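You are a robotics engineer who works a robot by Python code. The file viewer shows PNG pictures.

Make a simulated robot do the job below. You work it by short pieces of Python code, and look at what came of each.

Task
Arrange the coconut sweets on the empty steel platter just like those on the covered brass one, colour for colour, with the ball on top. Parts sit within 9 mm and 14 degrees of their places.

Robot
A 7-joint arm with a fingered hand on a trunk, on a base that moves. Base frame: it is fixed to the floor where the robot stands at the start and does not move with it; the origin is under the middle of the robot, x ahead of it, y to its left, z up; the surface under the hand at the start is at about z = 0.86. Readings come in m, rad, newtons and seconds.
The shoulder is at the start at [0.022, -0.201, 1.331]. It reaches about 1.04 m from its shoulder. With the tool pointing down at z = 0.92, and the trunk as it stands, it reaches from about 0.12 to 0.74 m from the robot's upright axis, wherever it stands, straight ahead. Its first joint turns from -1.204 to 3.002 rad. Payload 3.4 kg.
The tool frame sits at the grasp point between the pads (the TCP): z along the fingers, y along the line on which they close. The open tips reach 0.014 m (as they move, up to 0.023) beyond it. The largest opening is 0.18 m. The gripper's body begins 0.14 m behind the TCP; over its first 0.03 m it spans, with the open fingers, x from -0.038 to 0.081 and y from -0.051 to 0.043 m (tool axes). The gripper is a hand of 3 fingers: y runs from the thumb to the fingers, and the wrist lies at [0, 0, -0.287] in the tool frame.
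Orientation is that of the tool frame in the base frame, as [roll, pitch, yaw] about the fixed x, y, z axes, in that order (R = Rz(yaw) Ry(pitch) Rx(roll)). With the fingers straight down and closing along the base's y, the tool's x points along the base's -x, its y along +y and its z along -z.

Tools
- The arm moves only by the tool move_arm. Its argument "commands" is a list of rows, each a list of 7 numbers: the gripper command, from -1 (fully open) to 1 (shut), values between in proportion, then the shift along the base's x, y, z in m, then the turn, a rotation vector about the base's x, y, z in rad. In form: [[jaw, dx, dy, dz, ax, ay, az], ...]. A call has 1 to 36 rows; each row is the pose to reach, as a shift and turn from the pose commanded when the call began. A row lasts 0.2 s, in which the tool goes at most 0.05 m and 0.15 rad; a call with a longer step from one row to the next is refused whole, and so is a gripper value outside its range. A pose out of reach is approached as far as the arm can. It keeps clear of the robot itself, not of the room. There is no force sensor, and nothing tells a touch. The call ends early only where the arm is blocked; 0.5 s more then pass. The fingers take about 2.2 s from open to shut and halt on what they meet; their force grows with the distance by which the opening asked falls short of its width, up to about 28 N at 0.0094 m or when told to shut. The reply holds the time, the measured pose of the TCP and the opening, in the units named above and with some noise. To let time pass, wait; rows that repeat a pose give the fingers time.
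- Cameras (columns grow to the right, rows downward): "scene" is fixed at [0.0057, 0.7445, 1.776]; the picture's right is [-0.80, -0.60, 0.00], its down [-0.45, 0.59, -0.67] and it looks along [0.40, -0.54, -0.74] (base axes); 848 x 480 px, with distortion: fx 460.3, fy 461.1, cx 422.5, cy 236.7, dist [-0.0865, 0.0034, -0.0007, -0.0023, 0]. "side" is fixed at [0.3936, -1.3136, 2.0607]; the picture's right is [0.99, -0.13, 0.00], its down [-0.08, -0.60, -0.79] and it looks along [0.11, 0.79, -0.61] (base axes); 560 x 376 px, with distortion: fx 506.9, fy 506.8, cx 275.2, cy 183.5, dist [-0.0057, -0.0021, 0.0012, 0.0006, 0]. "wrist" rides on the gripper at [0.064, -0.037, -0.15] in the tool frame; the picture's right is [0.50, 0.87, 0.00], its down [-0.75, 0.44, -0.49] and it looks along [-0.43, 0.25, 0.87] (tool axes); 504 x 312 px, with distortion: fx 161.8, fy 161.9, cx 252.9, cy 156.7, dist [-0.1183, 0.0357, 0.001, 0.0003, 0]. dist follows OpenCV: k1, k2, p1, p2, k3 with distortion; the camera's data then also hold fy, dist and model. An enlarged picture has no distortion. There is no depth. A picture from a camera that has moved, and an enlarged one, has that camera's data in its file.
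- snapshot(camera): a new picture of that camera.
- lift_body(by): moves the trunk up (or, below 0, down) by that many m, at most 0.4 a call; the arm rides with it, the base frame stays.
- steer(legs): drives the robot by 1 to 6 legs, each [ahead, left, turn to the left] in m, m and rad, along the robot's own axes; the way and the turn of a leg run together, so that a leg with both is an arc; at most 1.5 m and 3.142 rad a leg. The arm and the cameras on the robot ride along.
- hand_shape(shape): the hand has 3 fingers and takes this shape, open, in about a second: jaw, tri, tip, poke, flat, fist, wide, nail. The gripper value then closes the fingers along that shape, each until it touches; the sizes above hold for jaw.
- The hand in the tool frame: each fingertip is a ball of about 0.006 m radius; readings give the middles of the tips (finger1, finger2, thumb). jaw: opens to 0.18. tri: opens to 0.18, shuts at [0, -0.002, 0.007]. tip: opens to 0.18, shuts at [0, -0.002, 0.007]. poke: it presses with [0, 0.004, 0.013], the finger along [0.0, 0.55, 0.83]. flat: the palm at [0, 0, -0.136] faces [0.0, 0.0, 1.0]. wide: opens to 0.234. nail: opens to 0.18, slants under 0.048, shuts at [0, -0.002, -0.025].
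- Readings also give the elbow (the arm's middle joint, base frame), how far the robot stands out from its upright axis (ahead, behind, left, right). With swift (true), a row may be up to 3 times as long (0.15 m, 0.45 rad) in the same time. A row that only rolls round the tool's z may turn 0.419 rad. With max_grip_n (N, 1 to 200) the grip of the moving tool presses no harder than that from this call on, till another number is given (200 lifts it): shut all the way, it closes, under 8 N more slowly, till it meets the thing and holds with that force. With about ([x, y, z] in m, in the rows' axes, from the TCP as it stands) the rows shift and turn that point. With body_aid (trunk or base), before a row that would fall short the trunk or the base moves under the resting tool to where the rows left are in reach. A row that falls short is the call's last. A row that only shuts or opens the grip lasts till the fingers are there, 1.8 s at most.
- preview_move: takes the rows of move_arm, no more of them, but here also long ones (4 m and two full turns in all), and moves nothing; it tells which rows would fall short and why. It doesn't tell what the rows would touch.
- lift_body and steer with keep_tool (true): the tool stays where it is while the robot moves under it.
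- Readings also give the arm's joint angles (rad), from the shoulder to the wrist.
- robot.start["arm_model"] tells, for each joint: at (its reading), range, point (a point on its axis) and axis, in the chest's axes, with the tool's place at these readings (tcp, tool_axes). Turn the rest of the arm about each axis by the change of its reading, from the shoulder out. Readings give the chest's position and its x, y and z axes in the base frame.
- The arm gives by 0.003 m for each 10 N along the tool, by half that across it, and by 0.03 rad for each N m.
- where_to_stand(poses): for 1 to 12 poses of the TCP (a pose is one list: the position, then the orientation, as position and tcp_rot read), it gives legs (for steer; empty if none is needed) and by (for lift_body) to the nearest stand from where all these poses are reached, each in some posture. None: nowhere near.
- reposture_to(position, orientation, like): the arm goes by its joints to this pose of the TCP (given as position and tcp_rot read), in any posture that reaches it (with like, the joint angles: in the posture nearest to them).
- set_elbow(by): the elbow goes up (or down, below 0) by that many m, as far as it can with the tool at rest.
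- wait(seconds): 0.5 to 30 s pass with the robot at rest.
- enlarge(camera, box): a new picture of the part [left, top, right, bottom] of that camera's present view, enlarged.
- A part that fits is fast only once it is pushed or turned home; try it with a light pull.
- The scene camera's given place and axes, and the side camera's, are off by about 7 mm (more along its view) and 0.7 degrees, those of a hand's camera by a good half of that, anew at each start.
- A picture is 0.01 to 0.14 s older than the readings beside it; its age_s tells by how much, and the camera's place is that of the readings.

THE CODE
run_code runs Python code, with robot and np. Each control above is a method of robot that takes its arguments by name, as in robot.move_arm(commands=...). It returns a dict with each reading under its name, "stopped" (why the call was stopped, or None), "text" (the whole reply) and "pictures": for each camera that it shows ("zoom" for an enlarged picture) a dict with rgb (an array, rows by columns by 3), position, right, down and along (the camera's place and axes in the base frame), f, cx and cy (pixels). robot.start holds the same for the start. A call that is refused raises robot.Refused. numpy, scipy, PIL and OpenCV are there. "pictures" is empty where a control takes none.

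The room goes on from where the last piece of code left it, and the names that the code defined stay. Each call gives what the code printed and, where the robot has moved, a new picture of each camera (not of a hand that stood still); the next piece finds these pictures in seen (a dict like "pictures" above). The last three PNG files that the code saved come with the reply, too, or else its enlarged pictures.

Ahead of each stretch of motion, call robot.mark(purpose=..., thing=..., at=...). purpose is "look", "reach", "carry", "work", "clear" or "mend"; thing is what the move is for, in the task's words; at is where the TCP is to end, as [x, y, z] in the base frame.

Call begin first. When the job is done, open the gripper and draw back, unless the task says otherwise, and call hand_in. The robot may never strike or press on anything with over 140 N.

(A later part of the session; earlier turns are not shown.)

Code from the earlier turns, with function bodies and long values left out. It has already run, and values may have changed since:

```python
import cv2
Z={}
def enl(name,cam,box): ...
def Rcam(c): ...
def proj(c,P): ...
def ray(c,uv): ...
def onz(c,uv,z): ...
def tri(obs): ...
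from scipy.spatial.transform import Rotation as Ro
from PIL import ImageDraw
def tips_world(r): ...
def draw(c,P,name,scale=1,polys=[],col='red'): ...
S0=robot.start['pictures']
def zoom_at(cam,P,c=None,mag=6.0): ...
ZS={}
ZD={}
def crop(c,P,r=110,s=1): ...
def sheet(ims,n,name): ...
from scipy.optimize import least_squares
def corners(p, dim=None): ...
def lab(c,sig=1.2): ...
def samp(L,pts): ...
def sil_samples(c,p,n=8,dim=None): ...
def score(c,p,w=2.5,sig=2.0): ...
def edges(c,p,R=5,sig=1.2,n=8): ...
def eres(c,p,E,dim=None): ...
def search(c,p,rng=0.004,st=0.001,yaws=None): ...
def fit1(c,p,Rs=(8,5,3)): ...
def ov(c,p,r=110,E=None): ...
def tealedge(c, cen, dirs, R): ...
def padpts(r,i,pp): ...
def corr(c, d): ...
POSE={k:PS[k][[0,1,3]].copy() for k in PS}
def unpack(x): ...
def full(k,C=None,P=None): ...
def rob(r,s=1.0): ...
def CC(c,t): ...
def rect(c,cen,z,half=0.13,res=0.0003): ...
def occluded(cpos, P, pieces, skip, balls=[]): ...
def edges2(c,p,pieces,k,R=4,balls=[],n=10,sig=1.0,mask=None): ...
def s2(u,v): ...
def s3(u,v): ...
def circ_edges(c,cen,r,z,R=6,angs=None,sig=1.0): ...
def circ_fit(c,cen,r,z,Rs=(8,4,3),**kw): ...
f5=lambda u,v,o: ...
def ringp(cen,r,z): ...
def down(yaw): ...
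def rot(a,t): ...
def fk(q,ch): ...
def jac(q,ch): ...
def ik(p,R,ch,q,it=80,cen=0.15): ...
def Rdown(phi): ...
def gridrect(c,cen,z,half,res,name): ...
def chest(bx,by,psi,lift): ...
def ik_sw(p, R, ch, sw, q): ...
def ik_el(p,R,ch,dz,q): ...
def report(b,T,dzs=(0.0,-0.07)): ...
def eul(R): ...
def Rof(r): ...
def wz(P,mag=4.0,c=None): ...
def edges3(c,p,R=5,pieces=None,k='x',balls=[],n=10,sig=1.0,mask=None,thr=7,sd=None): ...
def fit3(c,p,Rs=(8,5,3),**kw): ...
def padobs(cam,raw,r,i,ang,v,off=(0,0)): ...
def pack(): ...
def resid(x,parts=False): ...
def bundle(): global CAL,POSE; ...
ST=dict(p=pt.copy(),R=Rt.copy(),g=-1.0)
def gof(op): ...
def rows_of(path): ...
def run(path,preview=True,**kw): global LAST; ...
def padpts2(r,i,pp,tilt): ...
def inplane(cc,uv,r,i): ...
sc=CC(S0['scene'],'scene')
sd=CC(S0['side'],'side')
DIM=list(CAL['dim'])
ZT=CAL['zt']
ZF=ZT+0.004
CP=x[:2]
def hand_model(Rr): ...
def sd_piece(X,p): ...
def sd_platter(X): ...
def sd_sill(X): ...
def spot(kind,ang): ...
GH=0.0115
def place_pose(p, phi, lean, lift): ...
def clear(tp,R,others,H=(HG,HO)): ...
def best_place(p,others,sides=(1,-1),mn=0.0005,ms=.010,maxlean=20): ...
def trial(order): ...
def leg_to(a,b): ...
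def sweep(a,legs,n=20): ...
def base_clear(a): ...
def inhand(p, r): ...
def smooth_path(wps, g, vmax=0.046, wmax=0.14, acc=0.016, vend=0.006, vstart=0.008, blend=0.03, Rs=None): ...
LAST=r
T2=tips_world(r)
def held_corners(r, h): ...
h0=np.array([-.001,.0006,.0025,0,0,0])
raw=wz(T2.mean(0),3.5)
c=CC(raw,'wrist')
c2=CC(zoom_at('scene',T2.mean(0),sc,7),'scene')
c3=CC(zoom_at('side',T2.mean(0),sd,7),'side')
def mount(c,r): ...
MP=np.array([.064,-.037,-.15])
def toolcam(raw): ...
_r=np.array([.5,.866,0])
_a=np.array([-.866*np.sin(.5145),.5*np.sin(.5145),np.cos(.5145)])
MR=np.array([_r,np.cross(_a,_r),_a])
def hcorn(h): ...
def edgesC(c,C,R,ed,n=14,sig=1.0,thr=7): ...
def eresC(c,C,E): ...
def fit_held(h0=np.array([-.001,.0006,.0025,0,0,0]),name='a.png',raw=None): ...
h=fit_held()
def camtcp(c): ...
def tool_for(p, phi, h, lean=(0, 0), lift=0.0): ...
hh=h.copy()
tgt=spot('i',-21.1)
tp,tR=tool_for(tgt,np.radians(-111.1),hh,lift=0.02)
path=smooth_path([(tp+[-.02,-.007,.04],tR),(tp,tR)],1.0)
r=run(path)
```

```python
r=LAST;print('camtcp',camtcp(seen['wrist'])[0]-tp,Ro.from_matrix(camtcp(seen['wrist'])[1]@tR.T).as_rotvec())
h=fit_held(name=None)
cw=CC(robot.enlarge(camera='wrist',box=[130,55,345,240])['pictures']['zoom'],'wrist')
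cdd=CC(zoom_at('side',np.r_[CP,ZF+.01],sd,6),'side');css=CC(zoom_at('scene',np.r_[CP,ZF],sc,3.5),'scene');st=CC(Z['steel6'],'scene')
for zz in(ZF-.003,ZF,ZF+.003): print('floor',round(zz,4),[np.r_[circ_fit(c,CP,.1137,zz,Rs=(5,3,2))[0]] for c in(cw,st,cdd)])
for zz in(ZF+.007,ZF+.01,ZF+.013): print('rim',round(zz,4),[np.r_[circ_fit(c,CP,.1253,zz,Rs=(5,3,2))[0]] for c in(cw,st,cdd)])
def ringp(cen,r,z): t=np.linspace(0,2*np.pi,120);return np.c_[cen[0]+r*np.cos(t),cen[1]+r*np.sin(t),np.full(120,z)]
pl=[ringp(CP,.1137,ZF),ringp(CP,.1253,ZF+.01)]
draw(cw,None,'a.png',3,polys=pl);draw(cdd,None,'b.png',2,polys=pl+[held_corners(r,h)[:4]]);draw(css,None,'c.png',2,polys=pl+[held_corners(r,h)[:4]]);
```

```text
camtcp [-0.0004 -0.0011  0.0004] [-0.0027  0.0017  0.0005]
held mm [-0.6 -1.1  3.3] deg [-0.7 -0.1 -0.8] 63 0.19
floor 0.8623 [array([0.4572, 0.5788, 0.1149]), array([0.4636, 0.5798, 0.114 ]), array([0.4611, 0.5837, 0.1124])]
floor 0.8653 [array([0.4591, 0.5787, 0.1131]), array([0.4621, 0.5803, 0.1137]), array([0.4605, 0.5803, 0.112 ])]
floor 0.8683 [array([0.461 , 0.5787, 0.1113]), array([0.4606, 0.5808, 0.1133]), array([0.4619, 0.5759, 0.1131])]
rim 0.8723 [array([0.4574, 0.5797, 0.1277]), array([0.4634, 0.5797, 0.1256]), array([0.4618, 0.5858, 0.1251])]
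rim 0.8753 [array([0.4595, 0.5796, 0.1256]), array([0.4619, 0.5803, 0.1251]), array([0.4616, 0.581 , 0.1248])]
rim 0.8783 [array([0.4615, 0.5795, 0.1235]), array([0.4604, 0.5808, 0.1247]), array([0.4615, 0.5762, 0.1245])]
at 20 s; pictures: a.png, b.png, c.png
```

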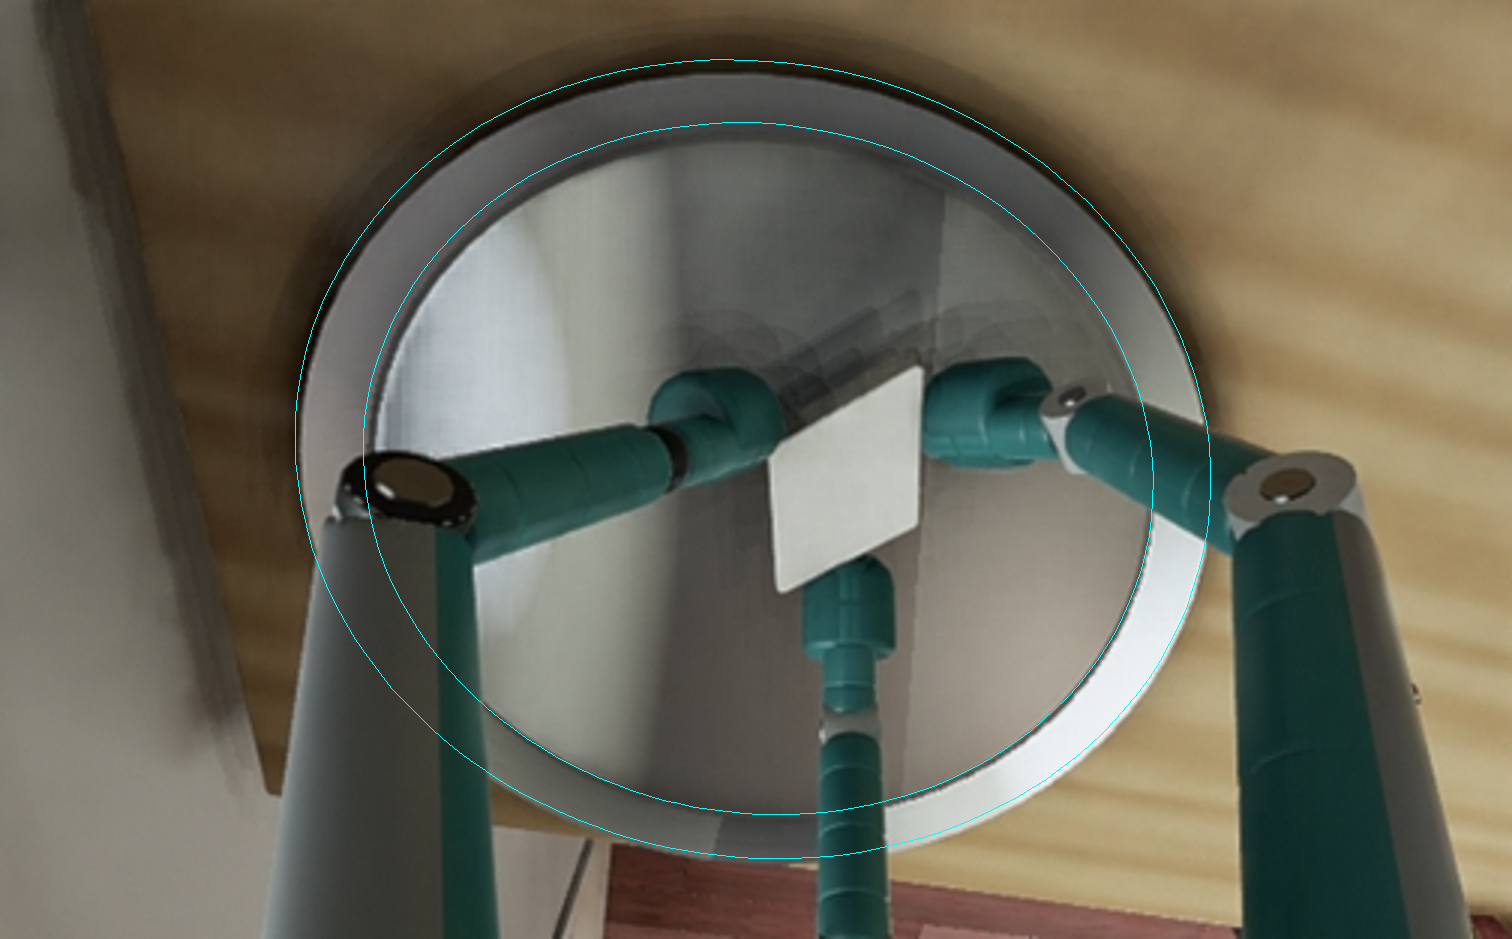

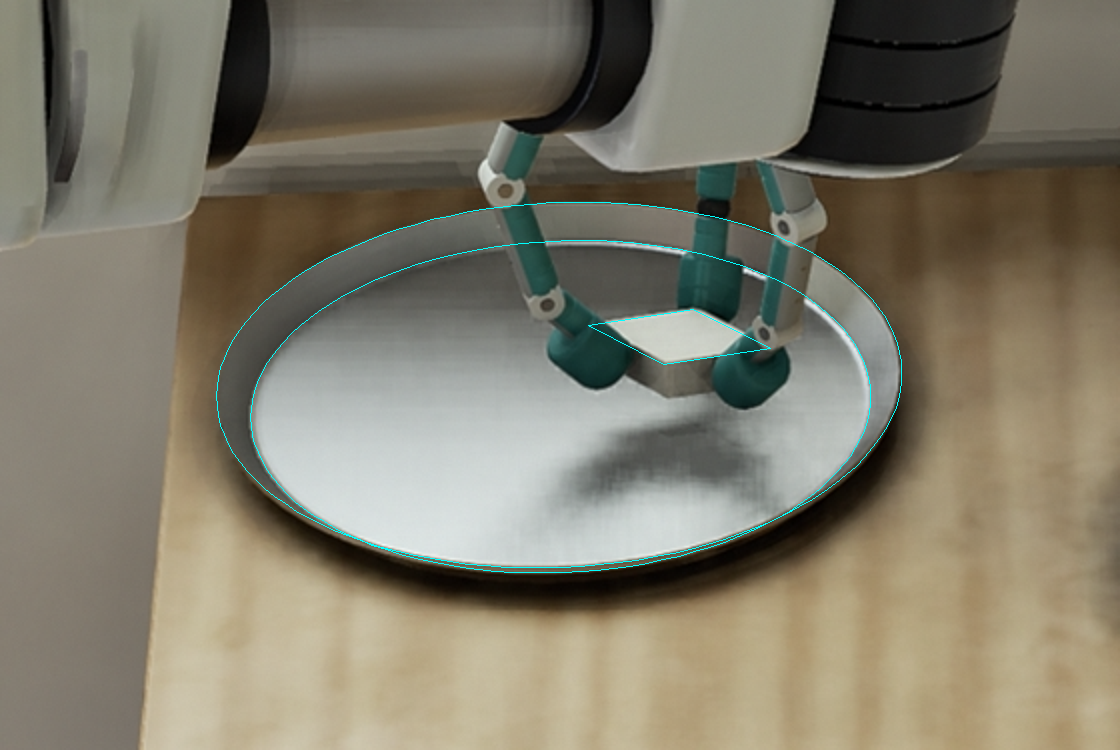

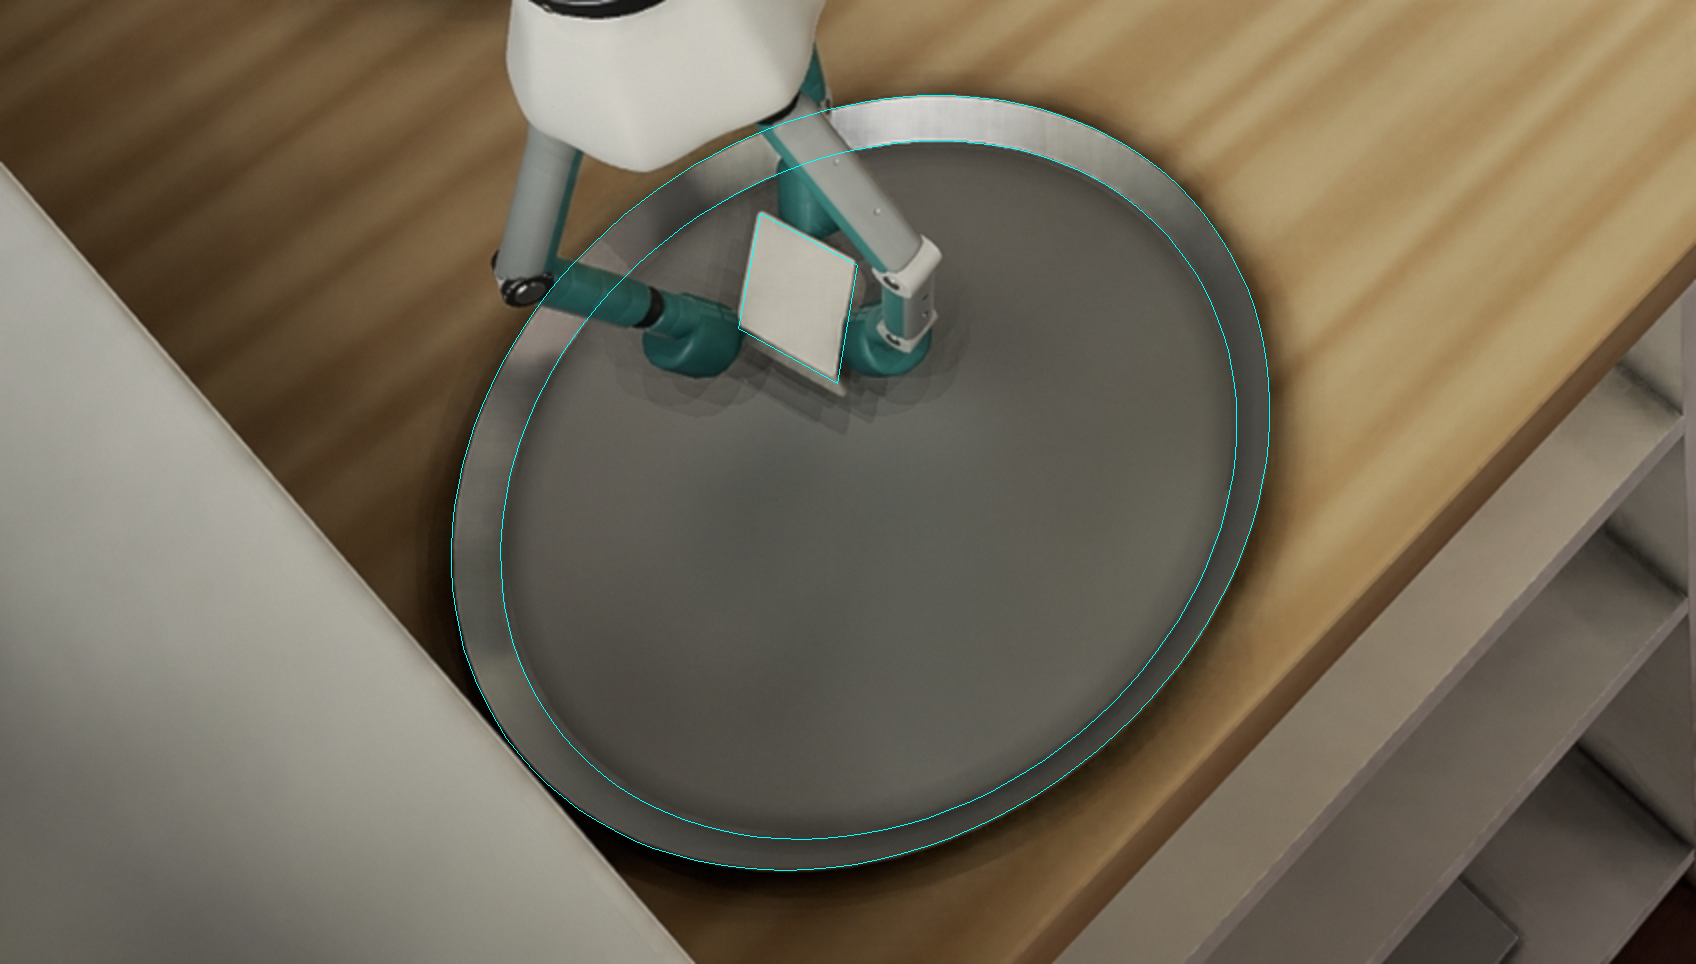

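```python
hh=np.array([-.0003,-.0008,.0030,0,0,np.radians(-.6)])
tp,tR=tool_for(tgt,np.radians(-111.1),hh,lift=0.0);print(tp)
path=smooth_path([(tp,tR)],1.0,vend=0.003);print(len(path))
r=run(path);print(r['fingertips'])
def scene_zoom(P,mag=6): return CC(zoom_at('scene',P,sc,mag),'scene')
def tealmask(c,d=7):
    m=tealedge(c,None,None,None).astype(np.uint8);return cv2.dilate(cv2.morphologyEx(m,cv2.MORPH_OPEN,np.ones((3,3))),np.ones((d,d)))
css=scene_zoom(tgt[:3]);p1,E,e=fit3(css,tgt,Rs=(8,5,3));print((p1-tgt)*[1e3,1e3,1,57.3],len(E),e)
draw(css,None,'a.png',2,polys=[corners(tgt)[:4]])
cdd=CC(zoom_at('side',tgt[:3],sd,7),'side');draw(cdd,None,'b.png',2,polys=[corners(p1)[:4],corners(p1)[4:]]);
```

```text
[0.5057 0.5626 0.8831]
4
t 21.0 stop None poserr mm [ 0.4 -0.4 -0.8] rot [ 0.002  0.    -0.003] w 0.0382 q [1.105, 0.972, -1.199, 1.11, -1.798, 1.429, 0.351] el [0.5201, 0.2098, 1.2317]
[[0.0209, 0.0111, 0.0071], [-0.0226, 0.0116, 0.0065], [0.0001, -0.025, 0.0074]]
[ 0.3085  0.201   0.     -0.2176] 52 0.242195656890004
at 21 s; pictures: scene, wrist, side, a.png, b.png
```

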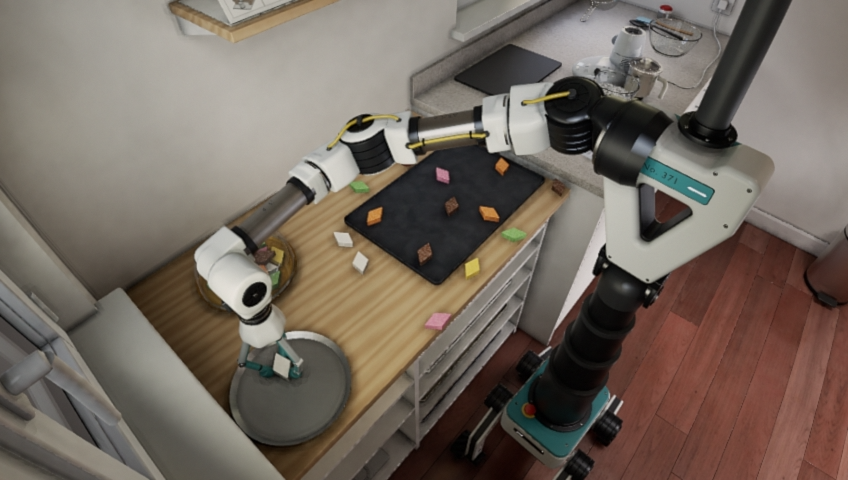

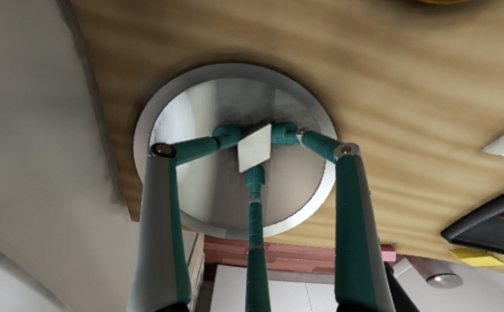

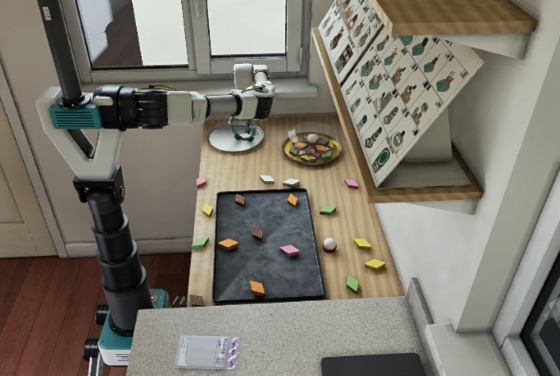

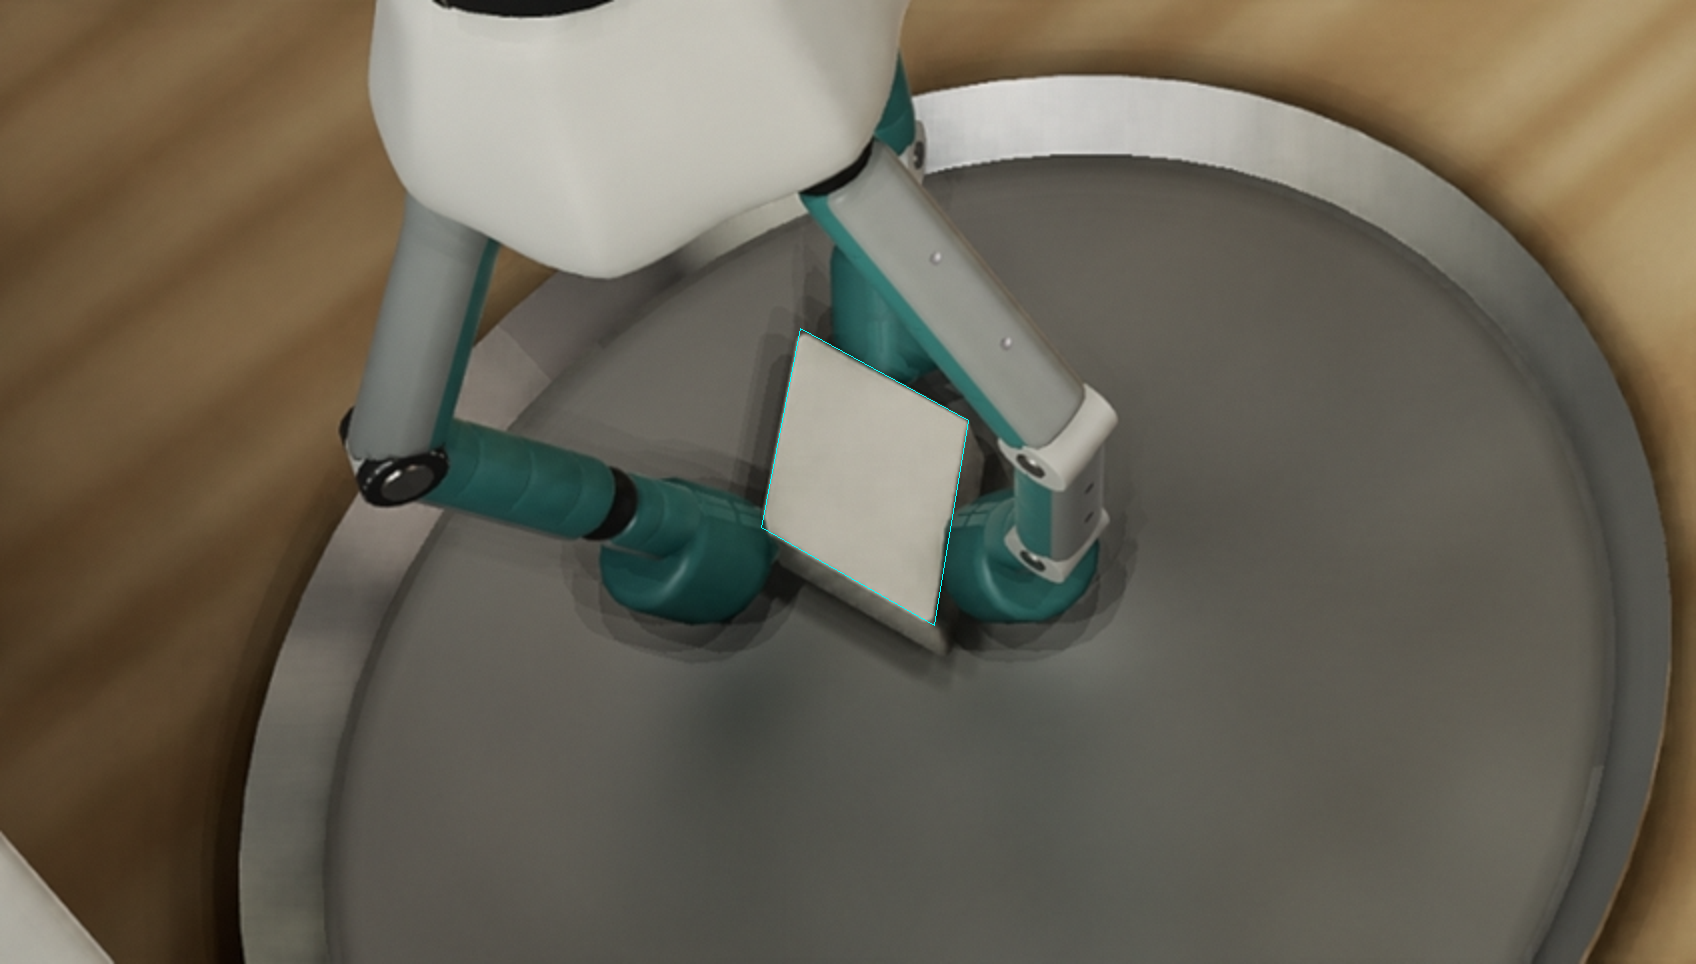

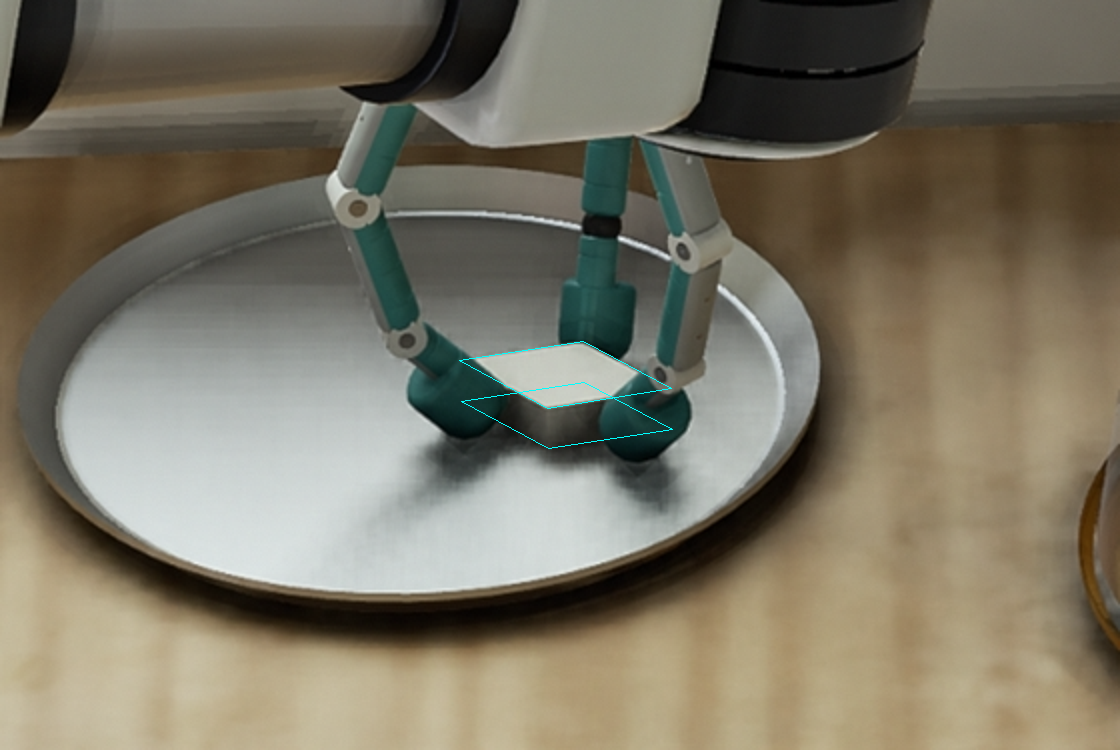

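```python
PLACED={};LOOSE={k:full(k) for k in POSE if k!='W1'}
BALL=tri([(CC(ZS['ball'],'scene'),f5(360,337,(354,181))),(CC(ZD['ball'],'side'),f5(353,348,(211,121)))])[0];print(BALL)
DOME=tri([(CC(Z['bs6'],'scene'),[405.5,167.5]),(CC(Z['brass_side'],'side'),[276.5,127])])[0]
TRC=np.array([.518,-.0775]);TRA=np.radians(-3.85);TRH=np.array([.1715,.2625])
def sd_env(X):
    d={}
    q=(X[:,:2]-TRC)@rot([0,0,1],TRA)[:2,:2];e=abs(q)-(TRH-.02);sdr=np.linalg.norm(np.maximum(e,0),axis=1)+np.minimum(e.max(1),0)-.02
    hr=abs(sdr+.003)-.003;v=X[:,2]-(ZT+.013);d['tray']=np.where((hr>0)&(v>0),np.hypot(hr,v),np.maximum(hr,v))
    d['floor']=X[:,2]-np.where(sdr<0,ZT+.004,ZT)
    hc=X[:,1]+0.358+0.066*(X[:,0]-.3);v=X[:,2]-0.903;d['counter']=np.where((hc>0)&(v>0),np.hypot(hc,v),np.maximum(hc,v))
    d['wall']=0.932+0.066*X[:,1]-X[:,0];d['sill']=sd_sill(X)
    rr=np.hypot(X[:,0]-DOME[0],X[:,1]-DOME[1])-.126;v=X[:,2]-0.955;d['dome']=np.where((rr>0)&(v>0),np.hypot(rr,v),np.maximum(rr,v))
    d['platter']=np.where(np.hypot(X[:,0]-CP[0],X[:,1]-CP[1])<.126,sd_platter(X),np.hypot(np.hypot(X[:,0]-CP[0],X[:,1]-CP[1])-.126,np.maximum(0,X[:,2]-ZF-.0105)))
    if BALL is not None: d['ball']=np.minimum(np.linalg.norm(X-BALL,axis=1)-.02,np.maximum(np.hypot(*(X-BALL)[:,:2].T)-.024,X[:,2]-BALL[2]+.008))
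    for k,p in {**LOOSE,**PLACED}.items(): d[k]=sd_piece(X,p)
    return d
def check(path,held=None,skip=(),show=5):
    best={};prev=(ST['p'],ST['R'],ST['g'])
    for n,(p,R,g) in enumerate(path):
        pads,links=hand_model(max(.0255,.006+.045*(1-g)))
        S=np.r_[pads,links]
        if held is not None: S=np.r_[S,np.c_[hcorn(held)[4:],np.zeros(4)]]
        for s in(.33,.66,1):
            pp=prev[0]+s*(p-prev[0]);RR=Ro.from_rotvec(s*Ro.from_matrix(R@prev[1].T).as_rotvec()).as_matrix()@prev[1]
            for k,d in sd_env(S[:,:3]@RR.T+pp).items():
                m=(d-S[:,3]).min()
                if k not in skip and(k not in best or m<best[k][0]): best[k]=(m,n)
        prev=(p,R,g)
    print('rows',len(path),'clear:',', '.join('%s %.1f@%d'%(k,v[0]*1e3,v[1]) for k,v in sorted(best.items(),key=lambda kv:kv[1][0])[:show]));return best
def after(state,fn):
    old=dict(ST);ST.update(p=state[0],R=state[1],g=state[2]);out=fn();ST.update(old);return out
ZTR=0.945
def grasp_pose(p,phi,lean=(0,0),gh=GH):
    lean=np.array(lean,float);ang=np.linalg.norm(lean);Rl=rot(np.array([-lean[1],lean[0],0])/ang,ang) if ang>1e-9 else np.eye(3)
    return np.r_[p[:2],p[2]-DIM[2]+gh]+Rl@[0,0,.007],Rl@Rdown(phi)
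def turn_via(R0,R1,s): return Ro.from_rotvec(s*Ro.from_matrix(R1@R0.T).as_rotvec()).as_matrix()@R0
def reach_path(gp,gR,op=0.056,rel=0.048,out=None,via=None,up=0.03):
    p0,R0=ST['p'],ST['R'];o=np.array([0,0,up]) if out is None else np.array(out)
    a=p0+o;b=gp+[0,0,.04];d=b-a;d[2]=0;d/=np.linalg.norm(d);zt=max(ZTR,a[2]+.01)
    a2=np.r_[(a+d*.05)[:2],zt];b2=np.r_[(b-d*.04)[:2],zt]
    w=[(a,R0),(a2,turn_via(R0,gR,.08))]+(via or [])+[(b2,gR),(b,gR),(gp,gR)]
    path=smooth_path(w,gof(op),vstart=.006,vend=.004,blend=.02)
    path=[(p,R,gof(rel) if p[2]<p0[2]+.018 and i<5 else g) for i,(p,R,g) in enumerate(path)]
    return path
def go_reach(path,thing,nxt,rel=0.048):
    robot.mark(purpose='clear',thing=thing,at=[float(x) for x in ST['p']])
    run([(ST['p'],ST['R'],gof(rel))],preview=False)
    robot.mark(purpose='reach',thing=nxt,at=[float(x) for x in path[-1][0]])
    return run(path)
PLACED['iW-21']=p1.copy()
gp,gR=grasp_pose(LOOSE['G2'],LOOSE['G2'][3]-np.pi/2)
path=reach_path(gp,gR);check(path);print(robot.preview_move(commands=rows_of(path))['text'])
```

```text
[ 0.7229 -0.144   0.883 ]
rows 19 clear: floor 0.6@18, platter 1.6@0, iW-21 3.1@0, G2 6.3@18, tray 18.4@18
every row is in reach
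fingertips at the last pose, as now bent (base frame): [[0.781, 0.033, 0.872], [0.739, 0.022, 0.873], [0.752, 0.063, 0.872]]
at 21 s; pictures: scene, wrist, side
```

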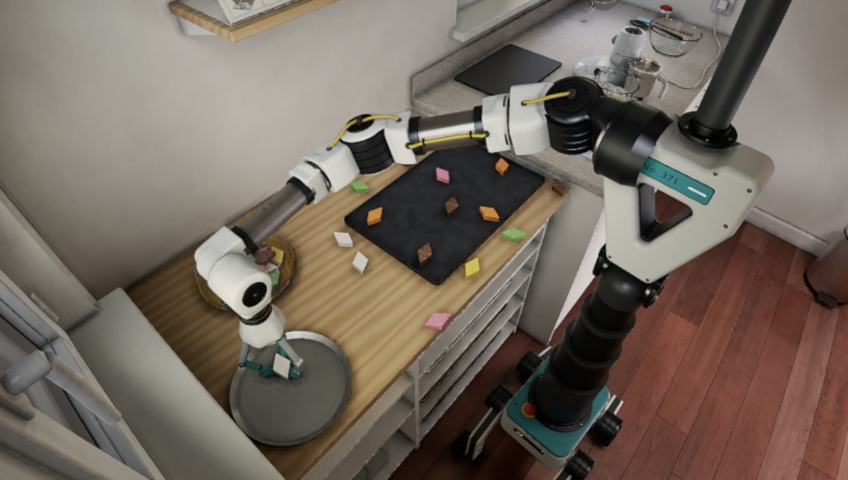

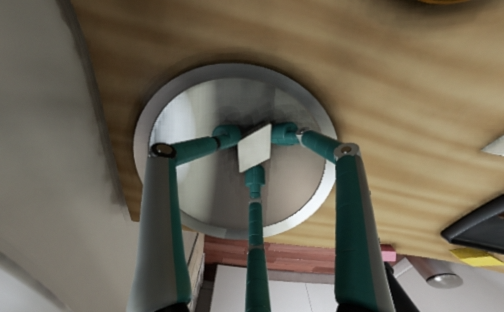

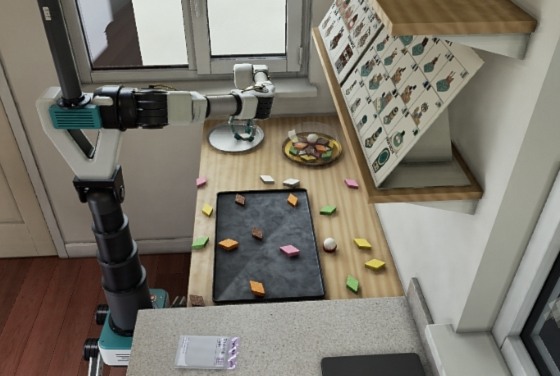

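```python
r=go_reach(path,'white coconut sweet','green coconut sweet');print(r['fingertips'])
h=fit_held(np.array([-.0005,-.001,.0035,0,0,0]),name='a.png')
def measure_placed(keys=None,name='b.png',mag=4.2,targets=None):
    c=scene_zoom(np.r_[CP,ZF+.015],mag);m=tealmask(c)
    for k in (keys or PLACED):
        p=PLACED[k];p1,E,e=fit3(c,p,Rs=(7,4,3),pieces=PLACED,k=k,mask=m);t=TARGET[k]
        if e<1.5 and len(E)>=12: PLACED[k]=p1
        dy=(np.degrees(p1[3]-t[3])+90)%180-90;print(k,'off mm',((p1-t)[:2]*1e3).round(1),'yaw %.1f'%dy,len(E),round(e,2))
    draw(c,None,name,2,polys=[corners(TARGET[k])[:4] for k in PLACED]);return c
TARGET={'iW-21':tgt}
measure_placed();
```

```text
t 22.4 stop None poserr mm [-0.6  0.3 -0.7] rot [ 0.002  0.    -0.001] w 0.0482 q [1.103, 0.972, -1.201, 1.112, -1.798, 1.429, 0.353] el [0.5201, 0.2098, 1.2317]
t 27.3 stop None poserr mm [ 0.5 -0.3 -0.4] rot [-0.003 -0.001 -0.003] w 0.0563 q [1.087, 2.021, -1.909, 1.367, -1.122, 0.876, -1.23] el [0.5298, -0.1435, 1.3889]
[[0.0298, 0.0164, 0.007], [-0.03, 0.0171, 0.0074], [0.0, -0.0336, 0.0062]]
held mm [ 0.2 -0.7  3.6] deg [-0.4 -0.2 -0.2] 70 0.24
iW-21 off mm [ 0.1 -0.1] yaw -0.2 58 0.25
at 27 s; pictures: scene, wrist, side, a.png, b.png
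```

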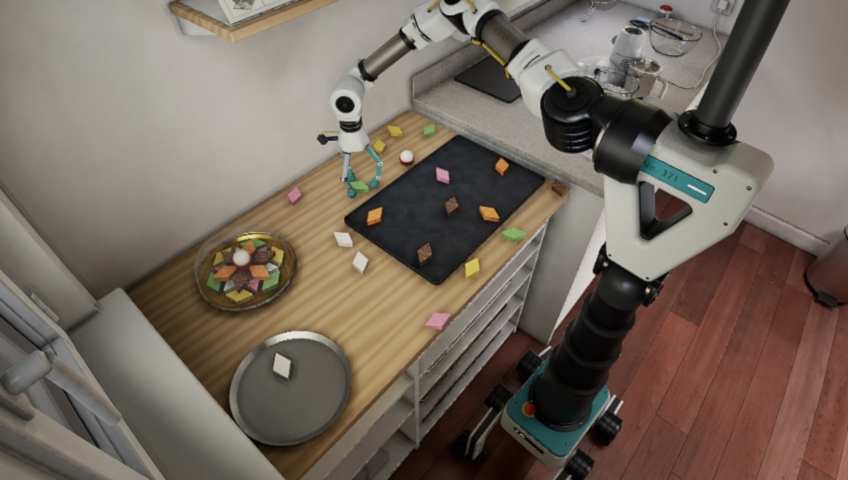

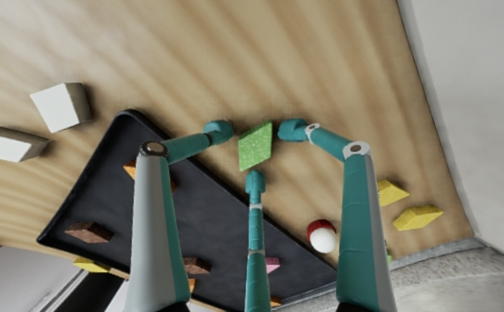

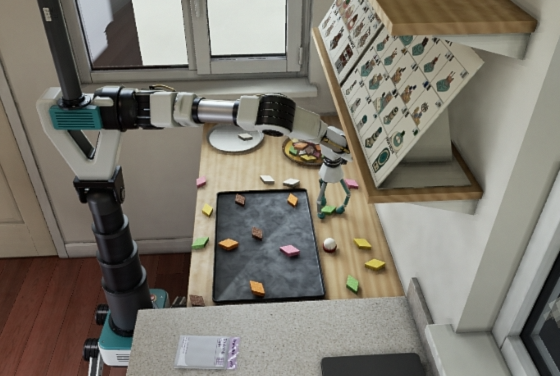

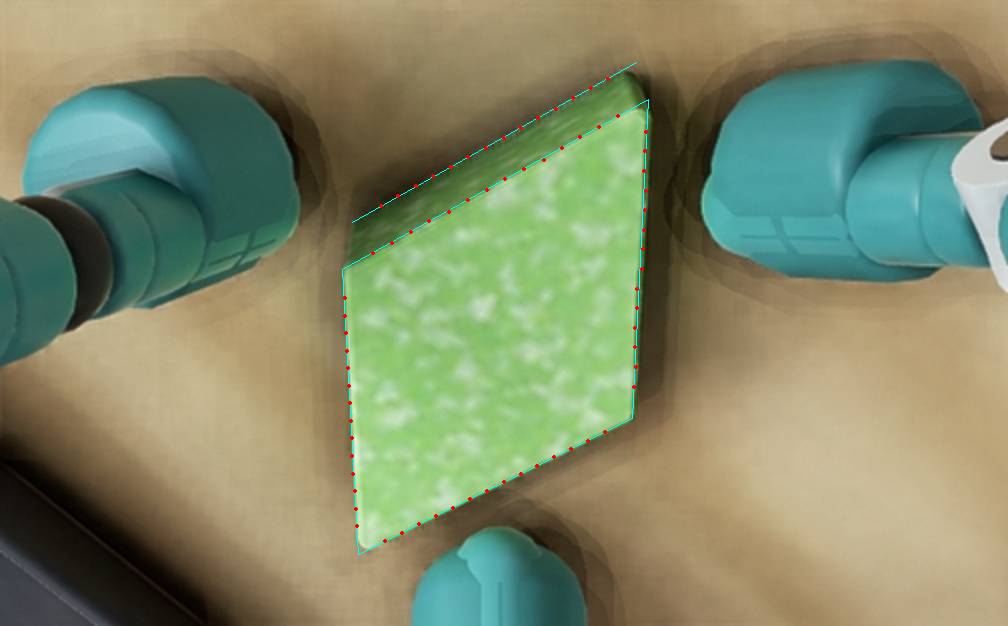

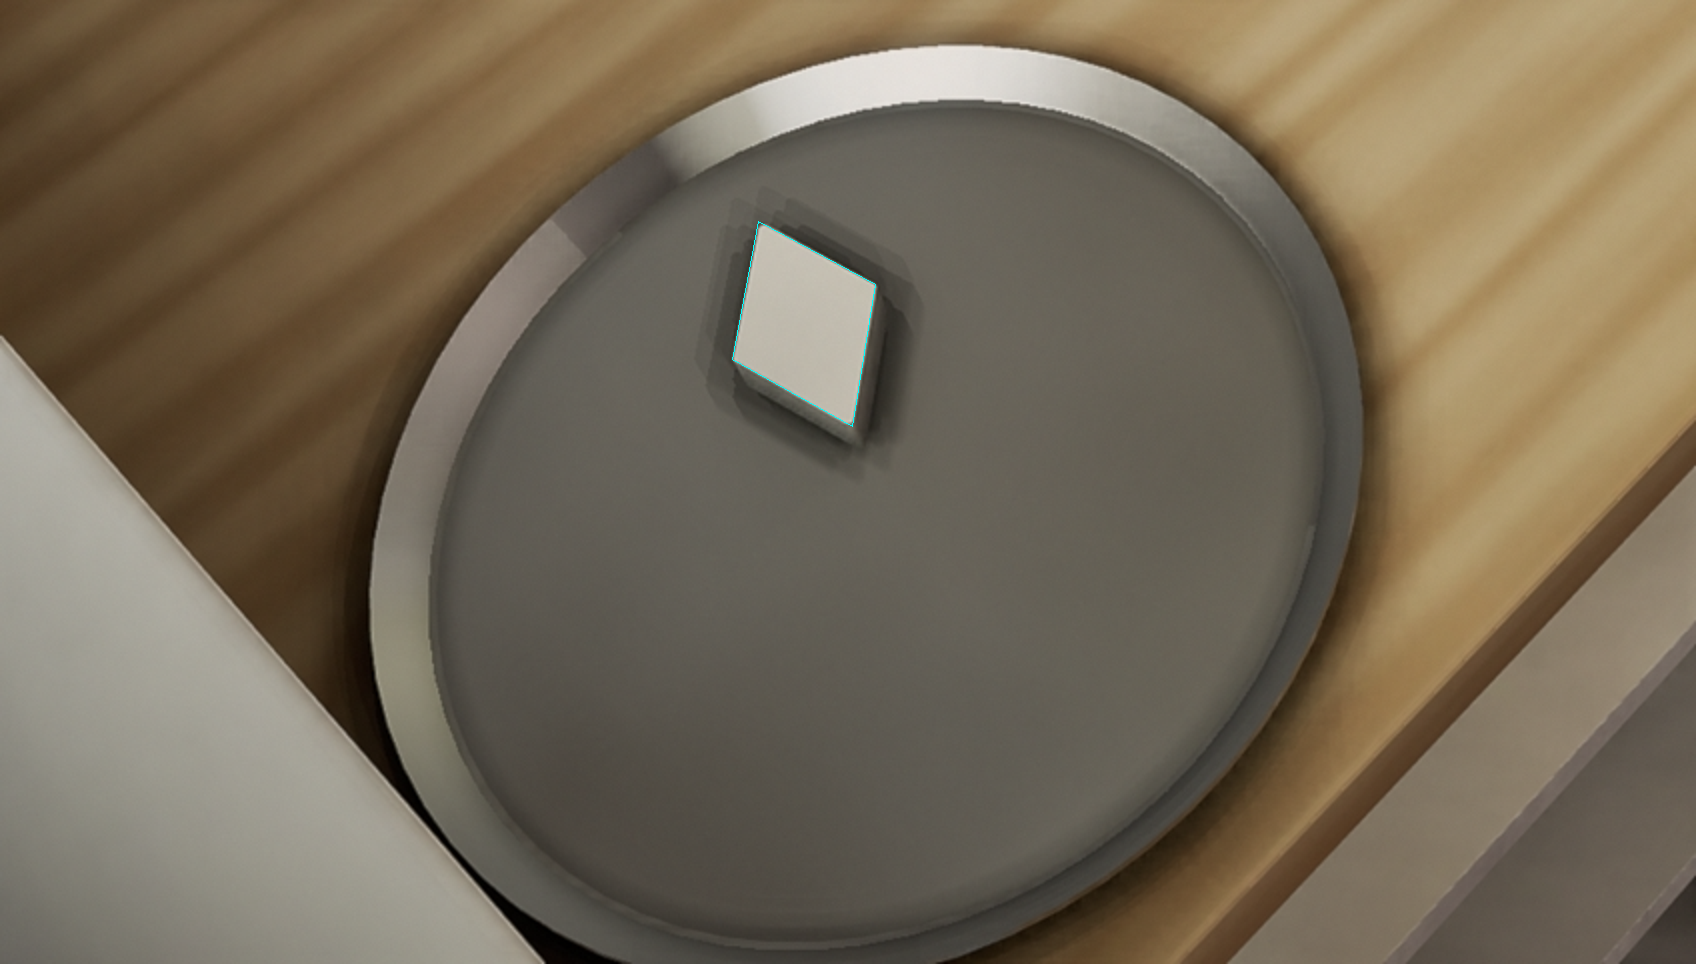

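```python
def close():
    r=run([(ST['p'],ST['R'],1.0)],preview=False,max_grip_n=5);print(r['fingertips']);return r
r=close();h=fit_held(np.array([-.0005,-.001,.0035,0,0,0]),name='a.png');LOOSE.pop('G2')
tgt=spot('o',68.9);print(best_place(tgt,list(PLACED.values())))
def lv(deg,dirdeg): return np.radians(deg)*np.array([np.cos(np.radians(dirdeg)),np.sin(np.radians(dirdeg))])
def carry_path(tp,tR,app=(0,0,.03),via=None,up=(0,0,.03),zt=ZTR):
    p0,R0=ST['p'],ST['R'];a=p0+np.array(up);b=tp+np.array(app);d=b-a;d[2]=0;d/=np.linalg.norm(d);zt=max(zt,b[2]+.012)
    a2=np.r_[(a+d*.05)[:2],zt];b2=np.r_[(b-d*.04)[:2],zt]
    w=[(a,R0),(a2,turn_via(R0,tR,.08))]+(via or [])+[(b2,tR),(b,tR),(tp,tR)]
    return smooth_path(w,1.0,vstart=.006,vend=.003,blend=.02)
def seat(h,keep=False):
    x=h.copy();x[:3]+=[.0002,.0003,-.0002]
    if not keep: x[3:5]=0
    return x
hh=seat(h)
for la in(10,12,14):
    tp,tR=tool_for(tgt,np.radians(248.9),hh,lv(la,248.9),0.0003)
    path=carry_path(tp,tR,app=(-.005,-.022,.024));check(path+[(tp,tR,gof(.046))],held=hh)
print(robot.preview_move(commands=rows_of(path))['text'])
```

```text
t 28.8 stop None poserr mm [ 0.6 -0.4 -0.2] rot [-0.003 -0.001 -0.003] w 0.0366 q [1.087, 2.021, -1.909, 1.367, -1.122, 0.876, -1.23] el [0.5298, -0.1435, 1.3889]
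[[0.0221, 0.0127, 0.0072], [-0.0215, 0.013, 0.0073], [-0.0008, -0.0236, 0.0063]]
held mm [-0.1  1.   4.3] deg [-0.6  0.1 -0.5] 70 0.25
[(np.float64(0.004046863343106649), -1, 8, 165, np.float64(0.001), np.float64(0.003586863343106649), (np.float64(0.02794150760773285), np.float64(0.0005467476088486011), np.float64(0.010604485389470182))), (np.float64(0.008017191193617622), 1, 20, 0, np.float64(0.001), np.float64(0.007317191193617622), (np.float64(0.02400413413231582), np.float64(0.00042770042486712113), np.float64(0.012360306384338389)))]
rows 22 clear: sill -2.0@19, platter 0.2@21, floor 1.5@0, iW-21 21.7@17, tray 23.8@0
rows 22 clear: sill -1.7@21, platter 0.2@21, floor 1.5@0, iW-21 21.5@17, tray 23.8@0
rows 22 clear: platter 0.2@20, sill 0.5@21, floor 1.5@0, iW-21 21.3@17, tray 23.8@0
every row is in reach
fingertips at the last pose, as now bent (base frame): [[0.506, 0.634, 0.879], [0.466, 0.65, 0.879], [0.498, 0.675, 0.888]]
at 29 s; pictures: scene, wrist, side, a.png
```

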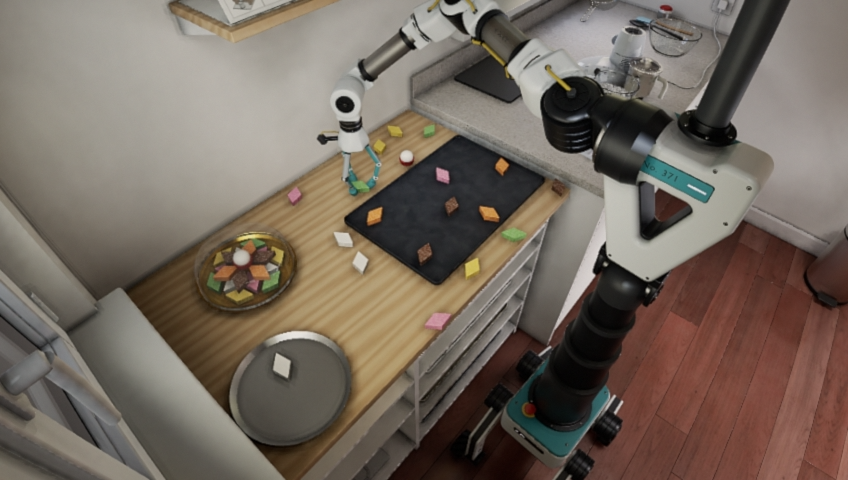

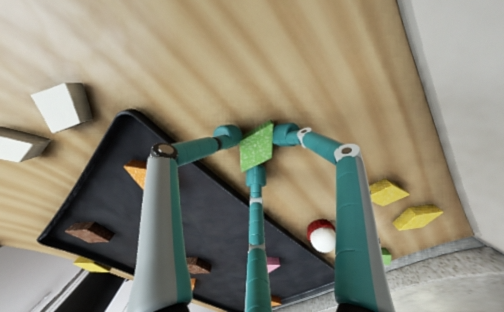

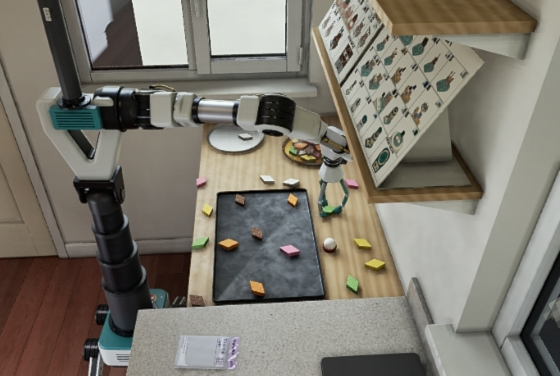

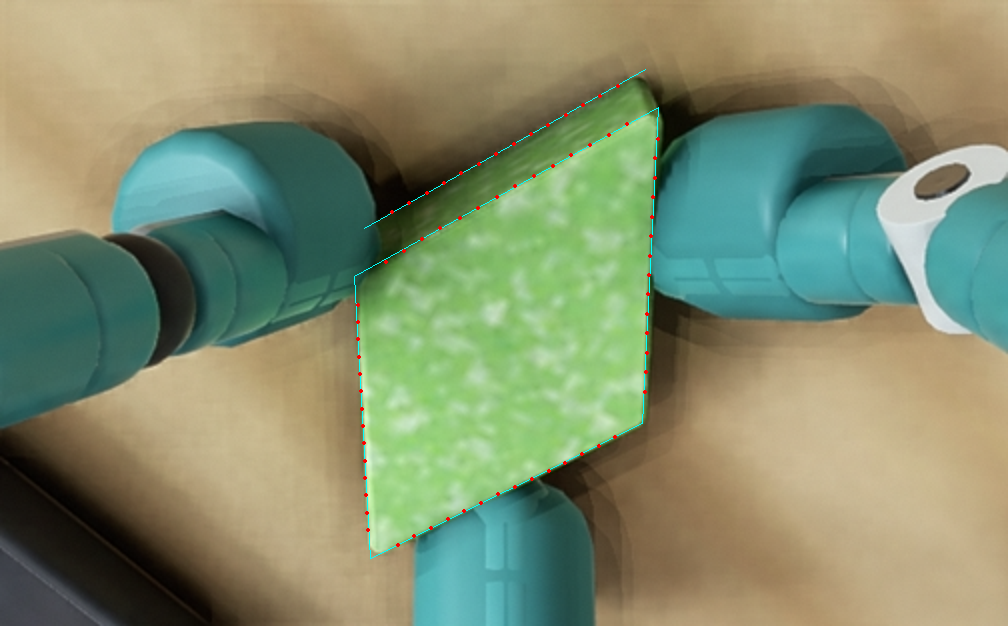

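```python
hh=seat(h);hh[2]=.0038
for la,app in((8,(-.003,-.025,.02)),(10,(-.003,-.025,.02)),(10,(-.003,-.03,.018))):
    tp,tR=tool_for(tgt,np.radians(68.9),hh,lv(la,250),0.0003)
    path=carry_path(tp,tR,app=app);check(path+[(tp,tR,gof(.046))],held=hh)
print(np.degrees(Ro.from_matrix(tR@ST['R'].T).as_rotvec()));print(robot.preview_move(commands=rows_of(path))['text'])
```

```text
rows 27 clear: platter -0.3@26, floor 1.7@0, sill 11.0@26, dome 14.5@11, iW-21 15.2@22
rows 27 clear: platter -1.1@26, floor 1.7@0, sill 12.5@26, iW-21 14.5@22, dome 14.8@11
rows 27 clear: platter -1.1@26, floor 1.7@0, iW-21 10.5@22, sill 12.5@26, dome 16.0@11
[ -0.5088 -13.2164 143.9428]
every row is in reach
fingertips at the last pose, as now bent (base frame): [[0.474, 0.672, 0.882], [0.514, 0.656, 0.882], [0.481, 0.63, 0.876]]
at 29 s; pictures: scene, wrist, side
```

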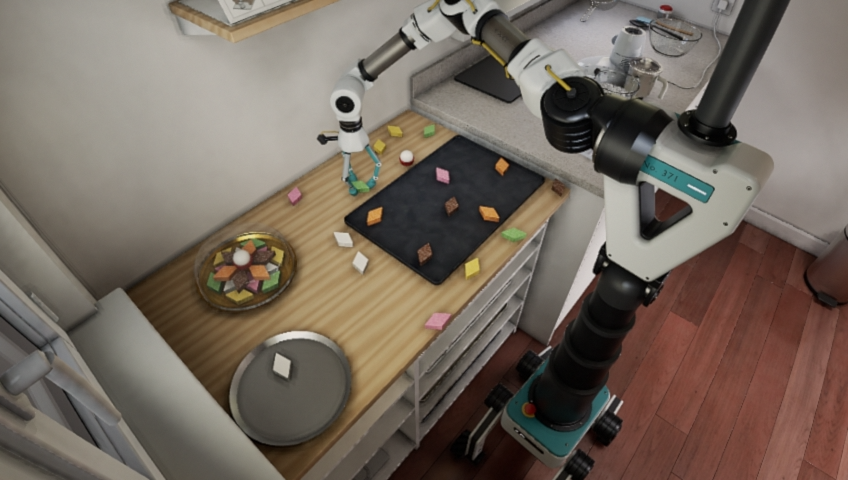

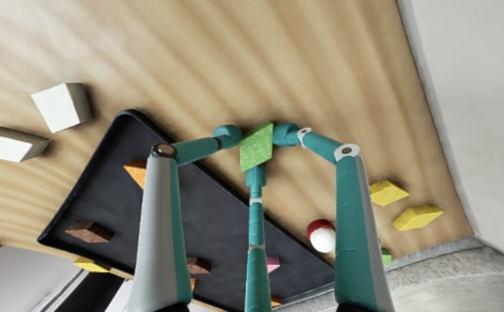

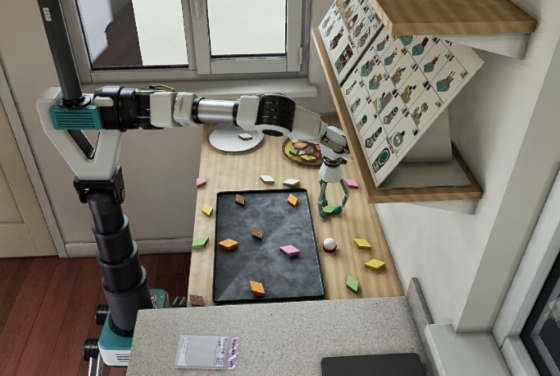

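```python
tp,tR=tool_for(tgt,np.radians(68.9),hh,lv(8,250),0.0008)
path=carry_path(tp,tR,app=(-.003,-.025,.02))
def go_carry(path,thing):
    robot.mark(purpose='carry',thing=thing,at=[float(x) for x in path[-1][0]]);r=run(path);print(r['fingertips']);return r
def held_in_scene(h,name='b.png'):
    # shift (x,y,yaw) of the held sweet in the scene picture against the commanded pose
    C0=hcorn(h)@ST['R'].T+ST['p'];cen=C0[:4].mean(0);c=scene_zoom(cen);m=tealmask(c,9);x=np.zeros(3)
    mv=lambda x:(C0-cen)@rot([0,0,1],x[2]).T+cen+[x[0],x[1],0]
    for R in(9,5,3):
        E=edgesC(c,mv(x),R,[(0,1),(1,2),(2,3),(3,0)]);E=E[~m[E[:,3].astype(int),E[:,2].astype(int)].astype(bool)]
        rr=least_squares(lambda x:np.r_[rob(eresC(c,mv(x),E)),x/[.01,.01,.2]],x,x_scale=[.001,.001,.03]);x=rr.x
    im=draw(c,None,None,2,polys=[C0[:4]]);d=ImageDraw.Draw(im)
    for e in E: u,v=(e[2:]+.5)*2-.5;d.ellipse([u-1.5,v-1.5,u+1.5,v+1.5],fill='red')
    im.save(name);print('scene: held off mm',(x[:2]*1e3).round(1),'yaw %.1f'%np.degrees(x[2]),len(E),np.median(abs(rr.fun[:-3])).round(2));return x
def side_view(P,name='c.png',mag=6): draw(CC(zoom_at('side',P,sd,mag),'side'),None,name,2)
r=go_carry(path,'green coconut sweet');h2=fit_held(h,name='a.png');x=held_in_scene(hh);side_view(tgt[:3]+[0,0,.04])
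```

```text
t 35.1 stop None poserr mm [0.2 1.6 0.7] rot [ 0.003 -0.002 -0.003] w 0.0371 q [1.182, 0.822, -1.244, 0.942, -1.854, 1.3, -2.794] el [0.4873, 0.2609, 1.2331]
[[0.0229, 0.0121, 0.007], [-0.021, 0.0117, 0.007], [-0.0008, -0.0236, 0.0063]]
held mm [0.2 0.2 4.1] deg [-0.7 -0.5 -0.3] 67 0.29
scene: held off mm [ 0.2 -1.6] yaw -0.2 39 0.16
at 35 s; pictures: scene, wrist, side, a.png, b.png, c.png
```

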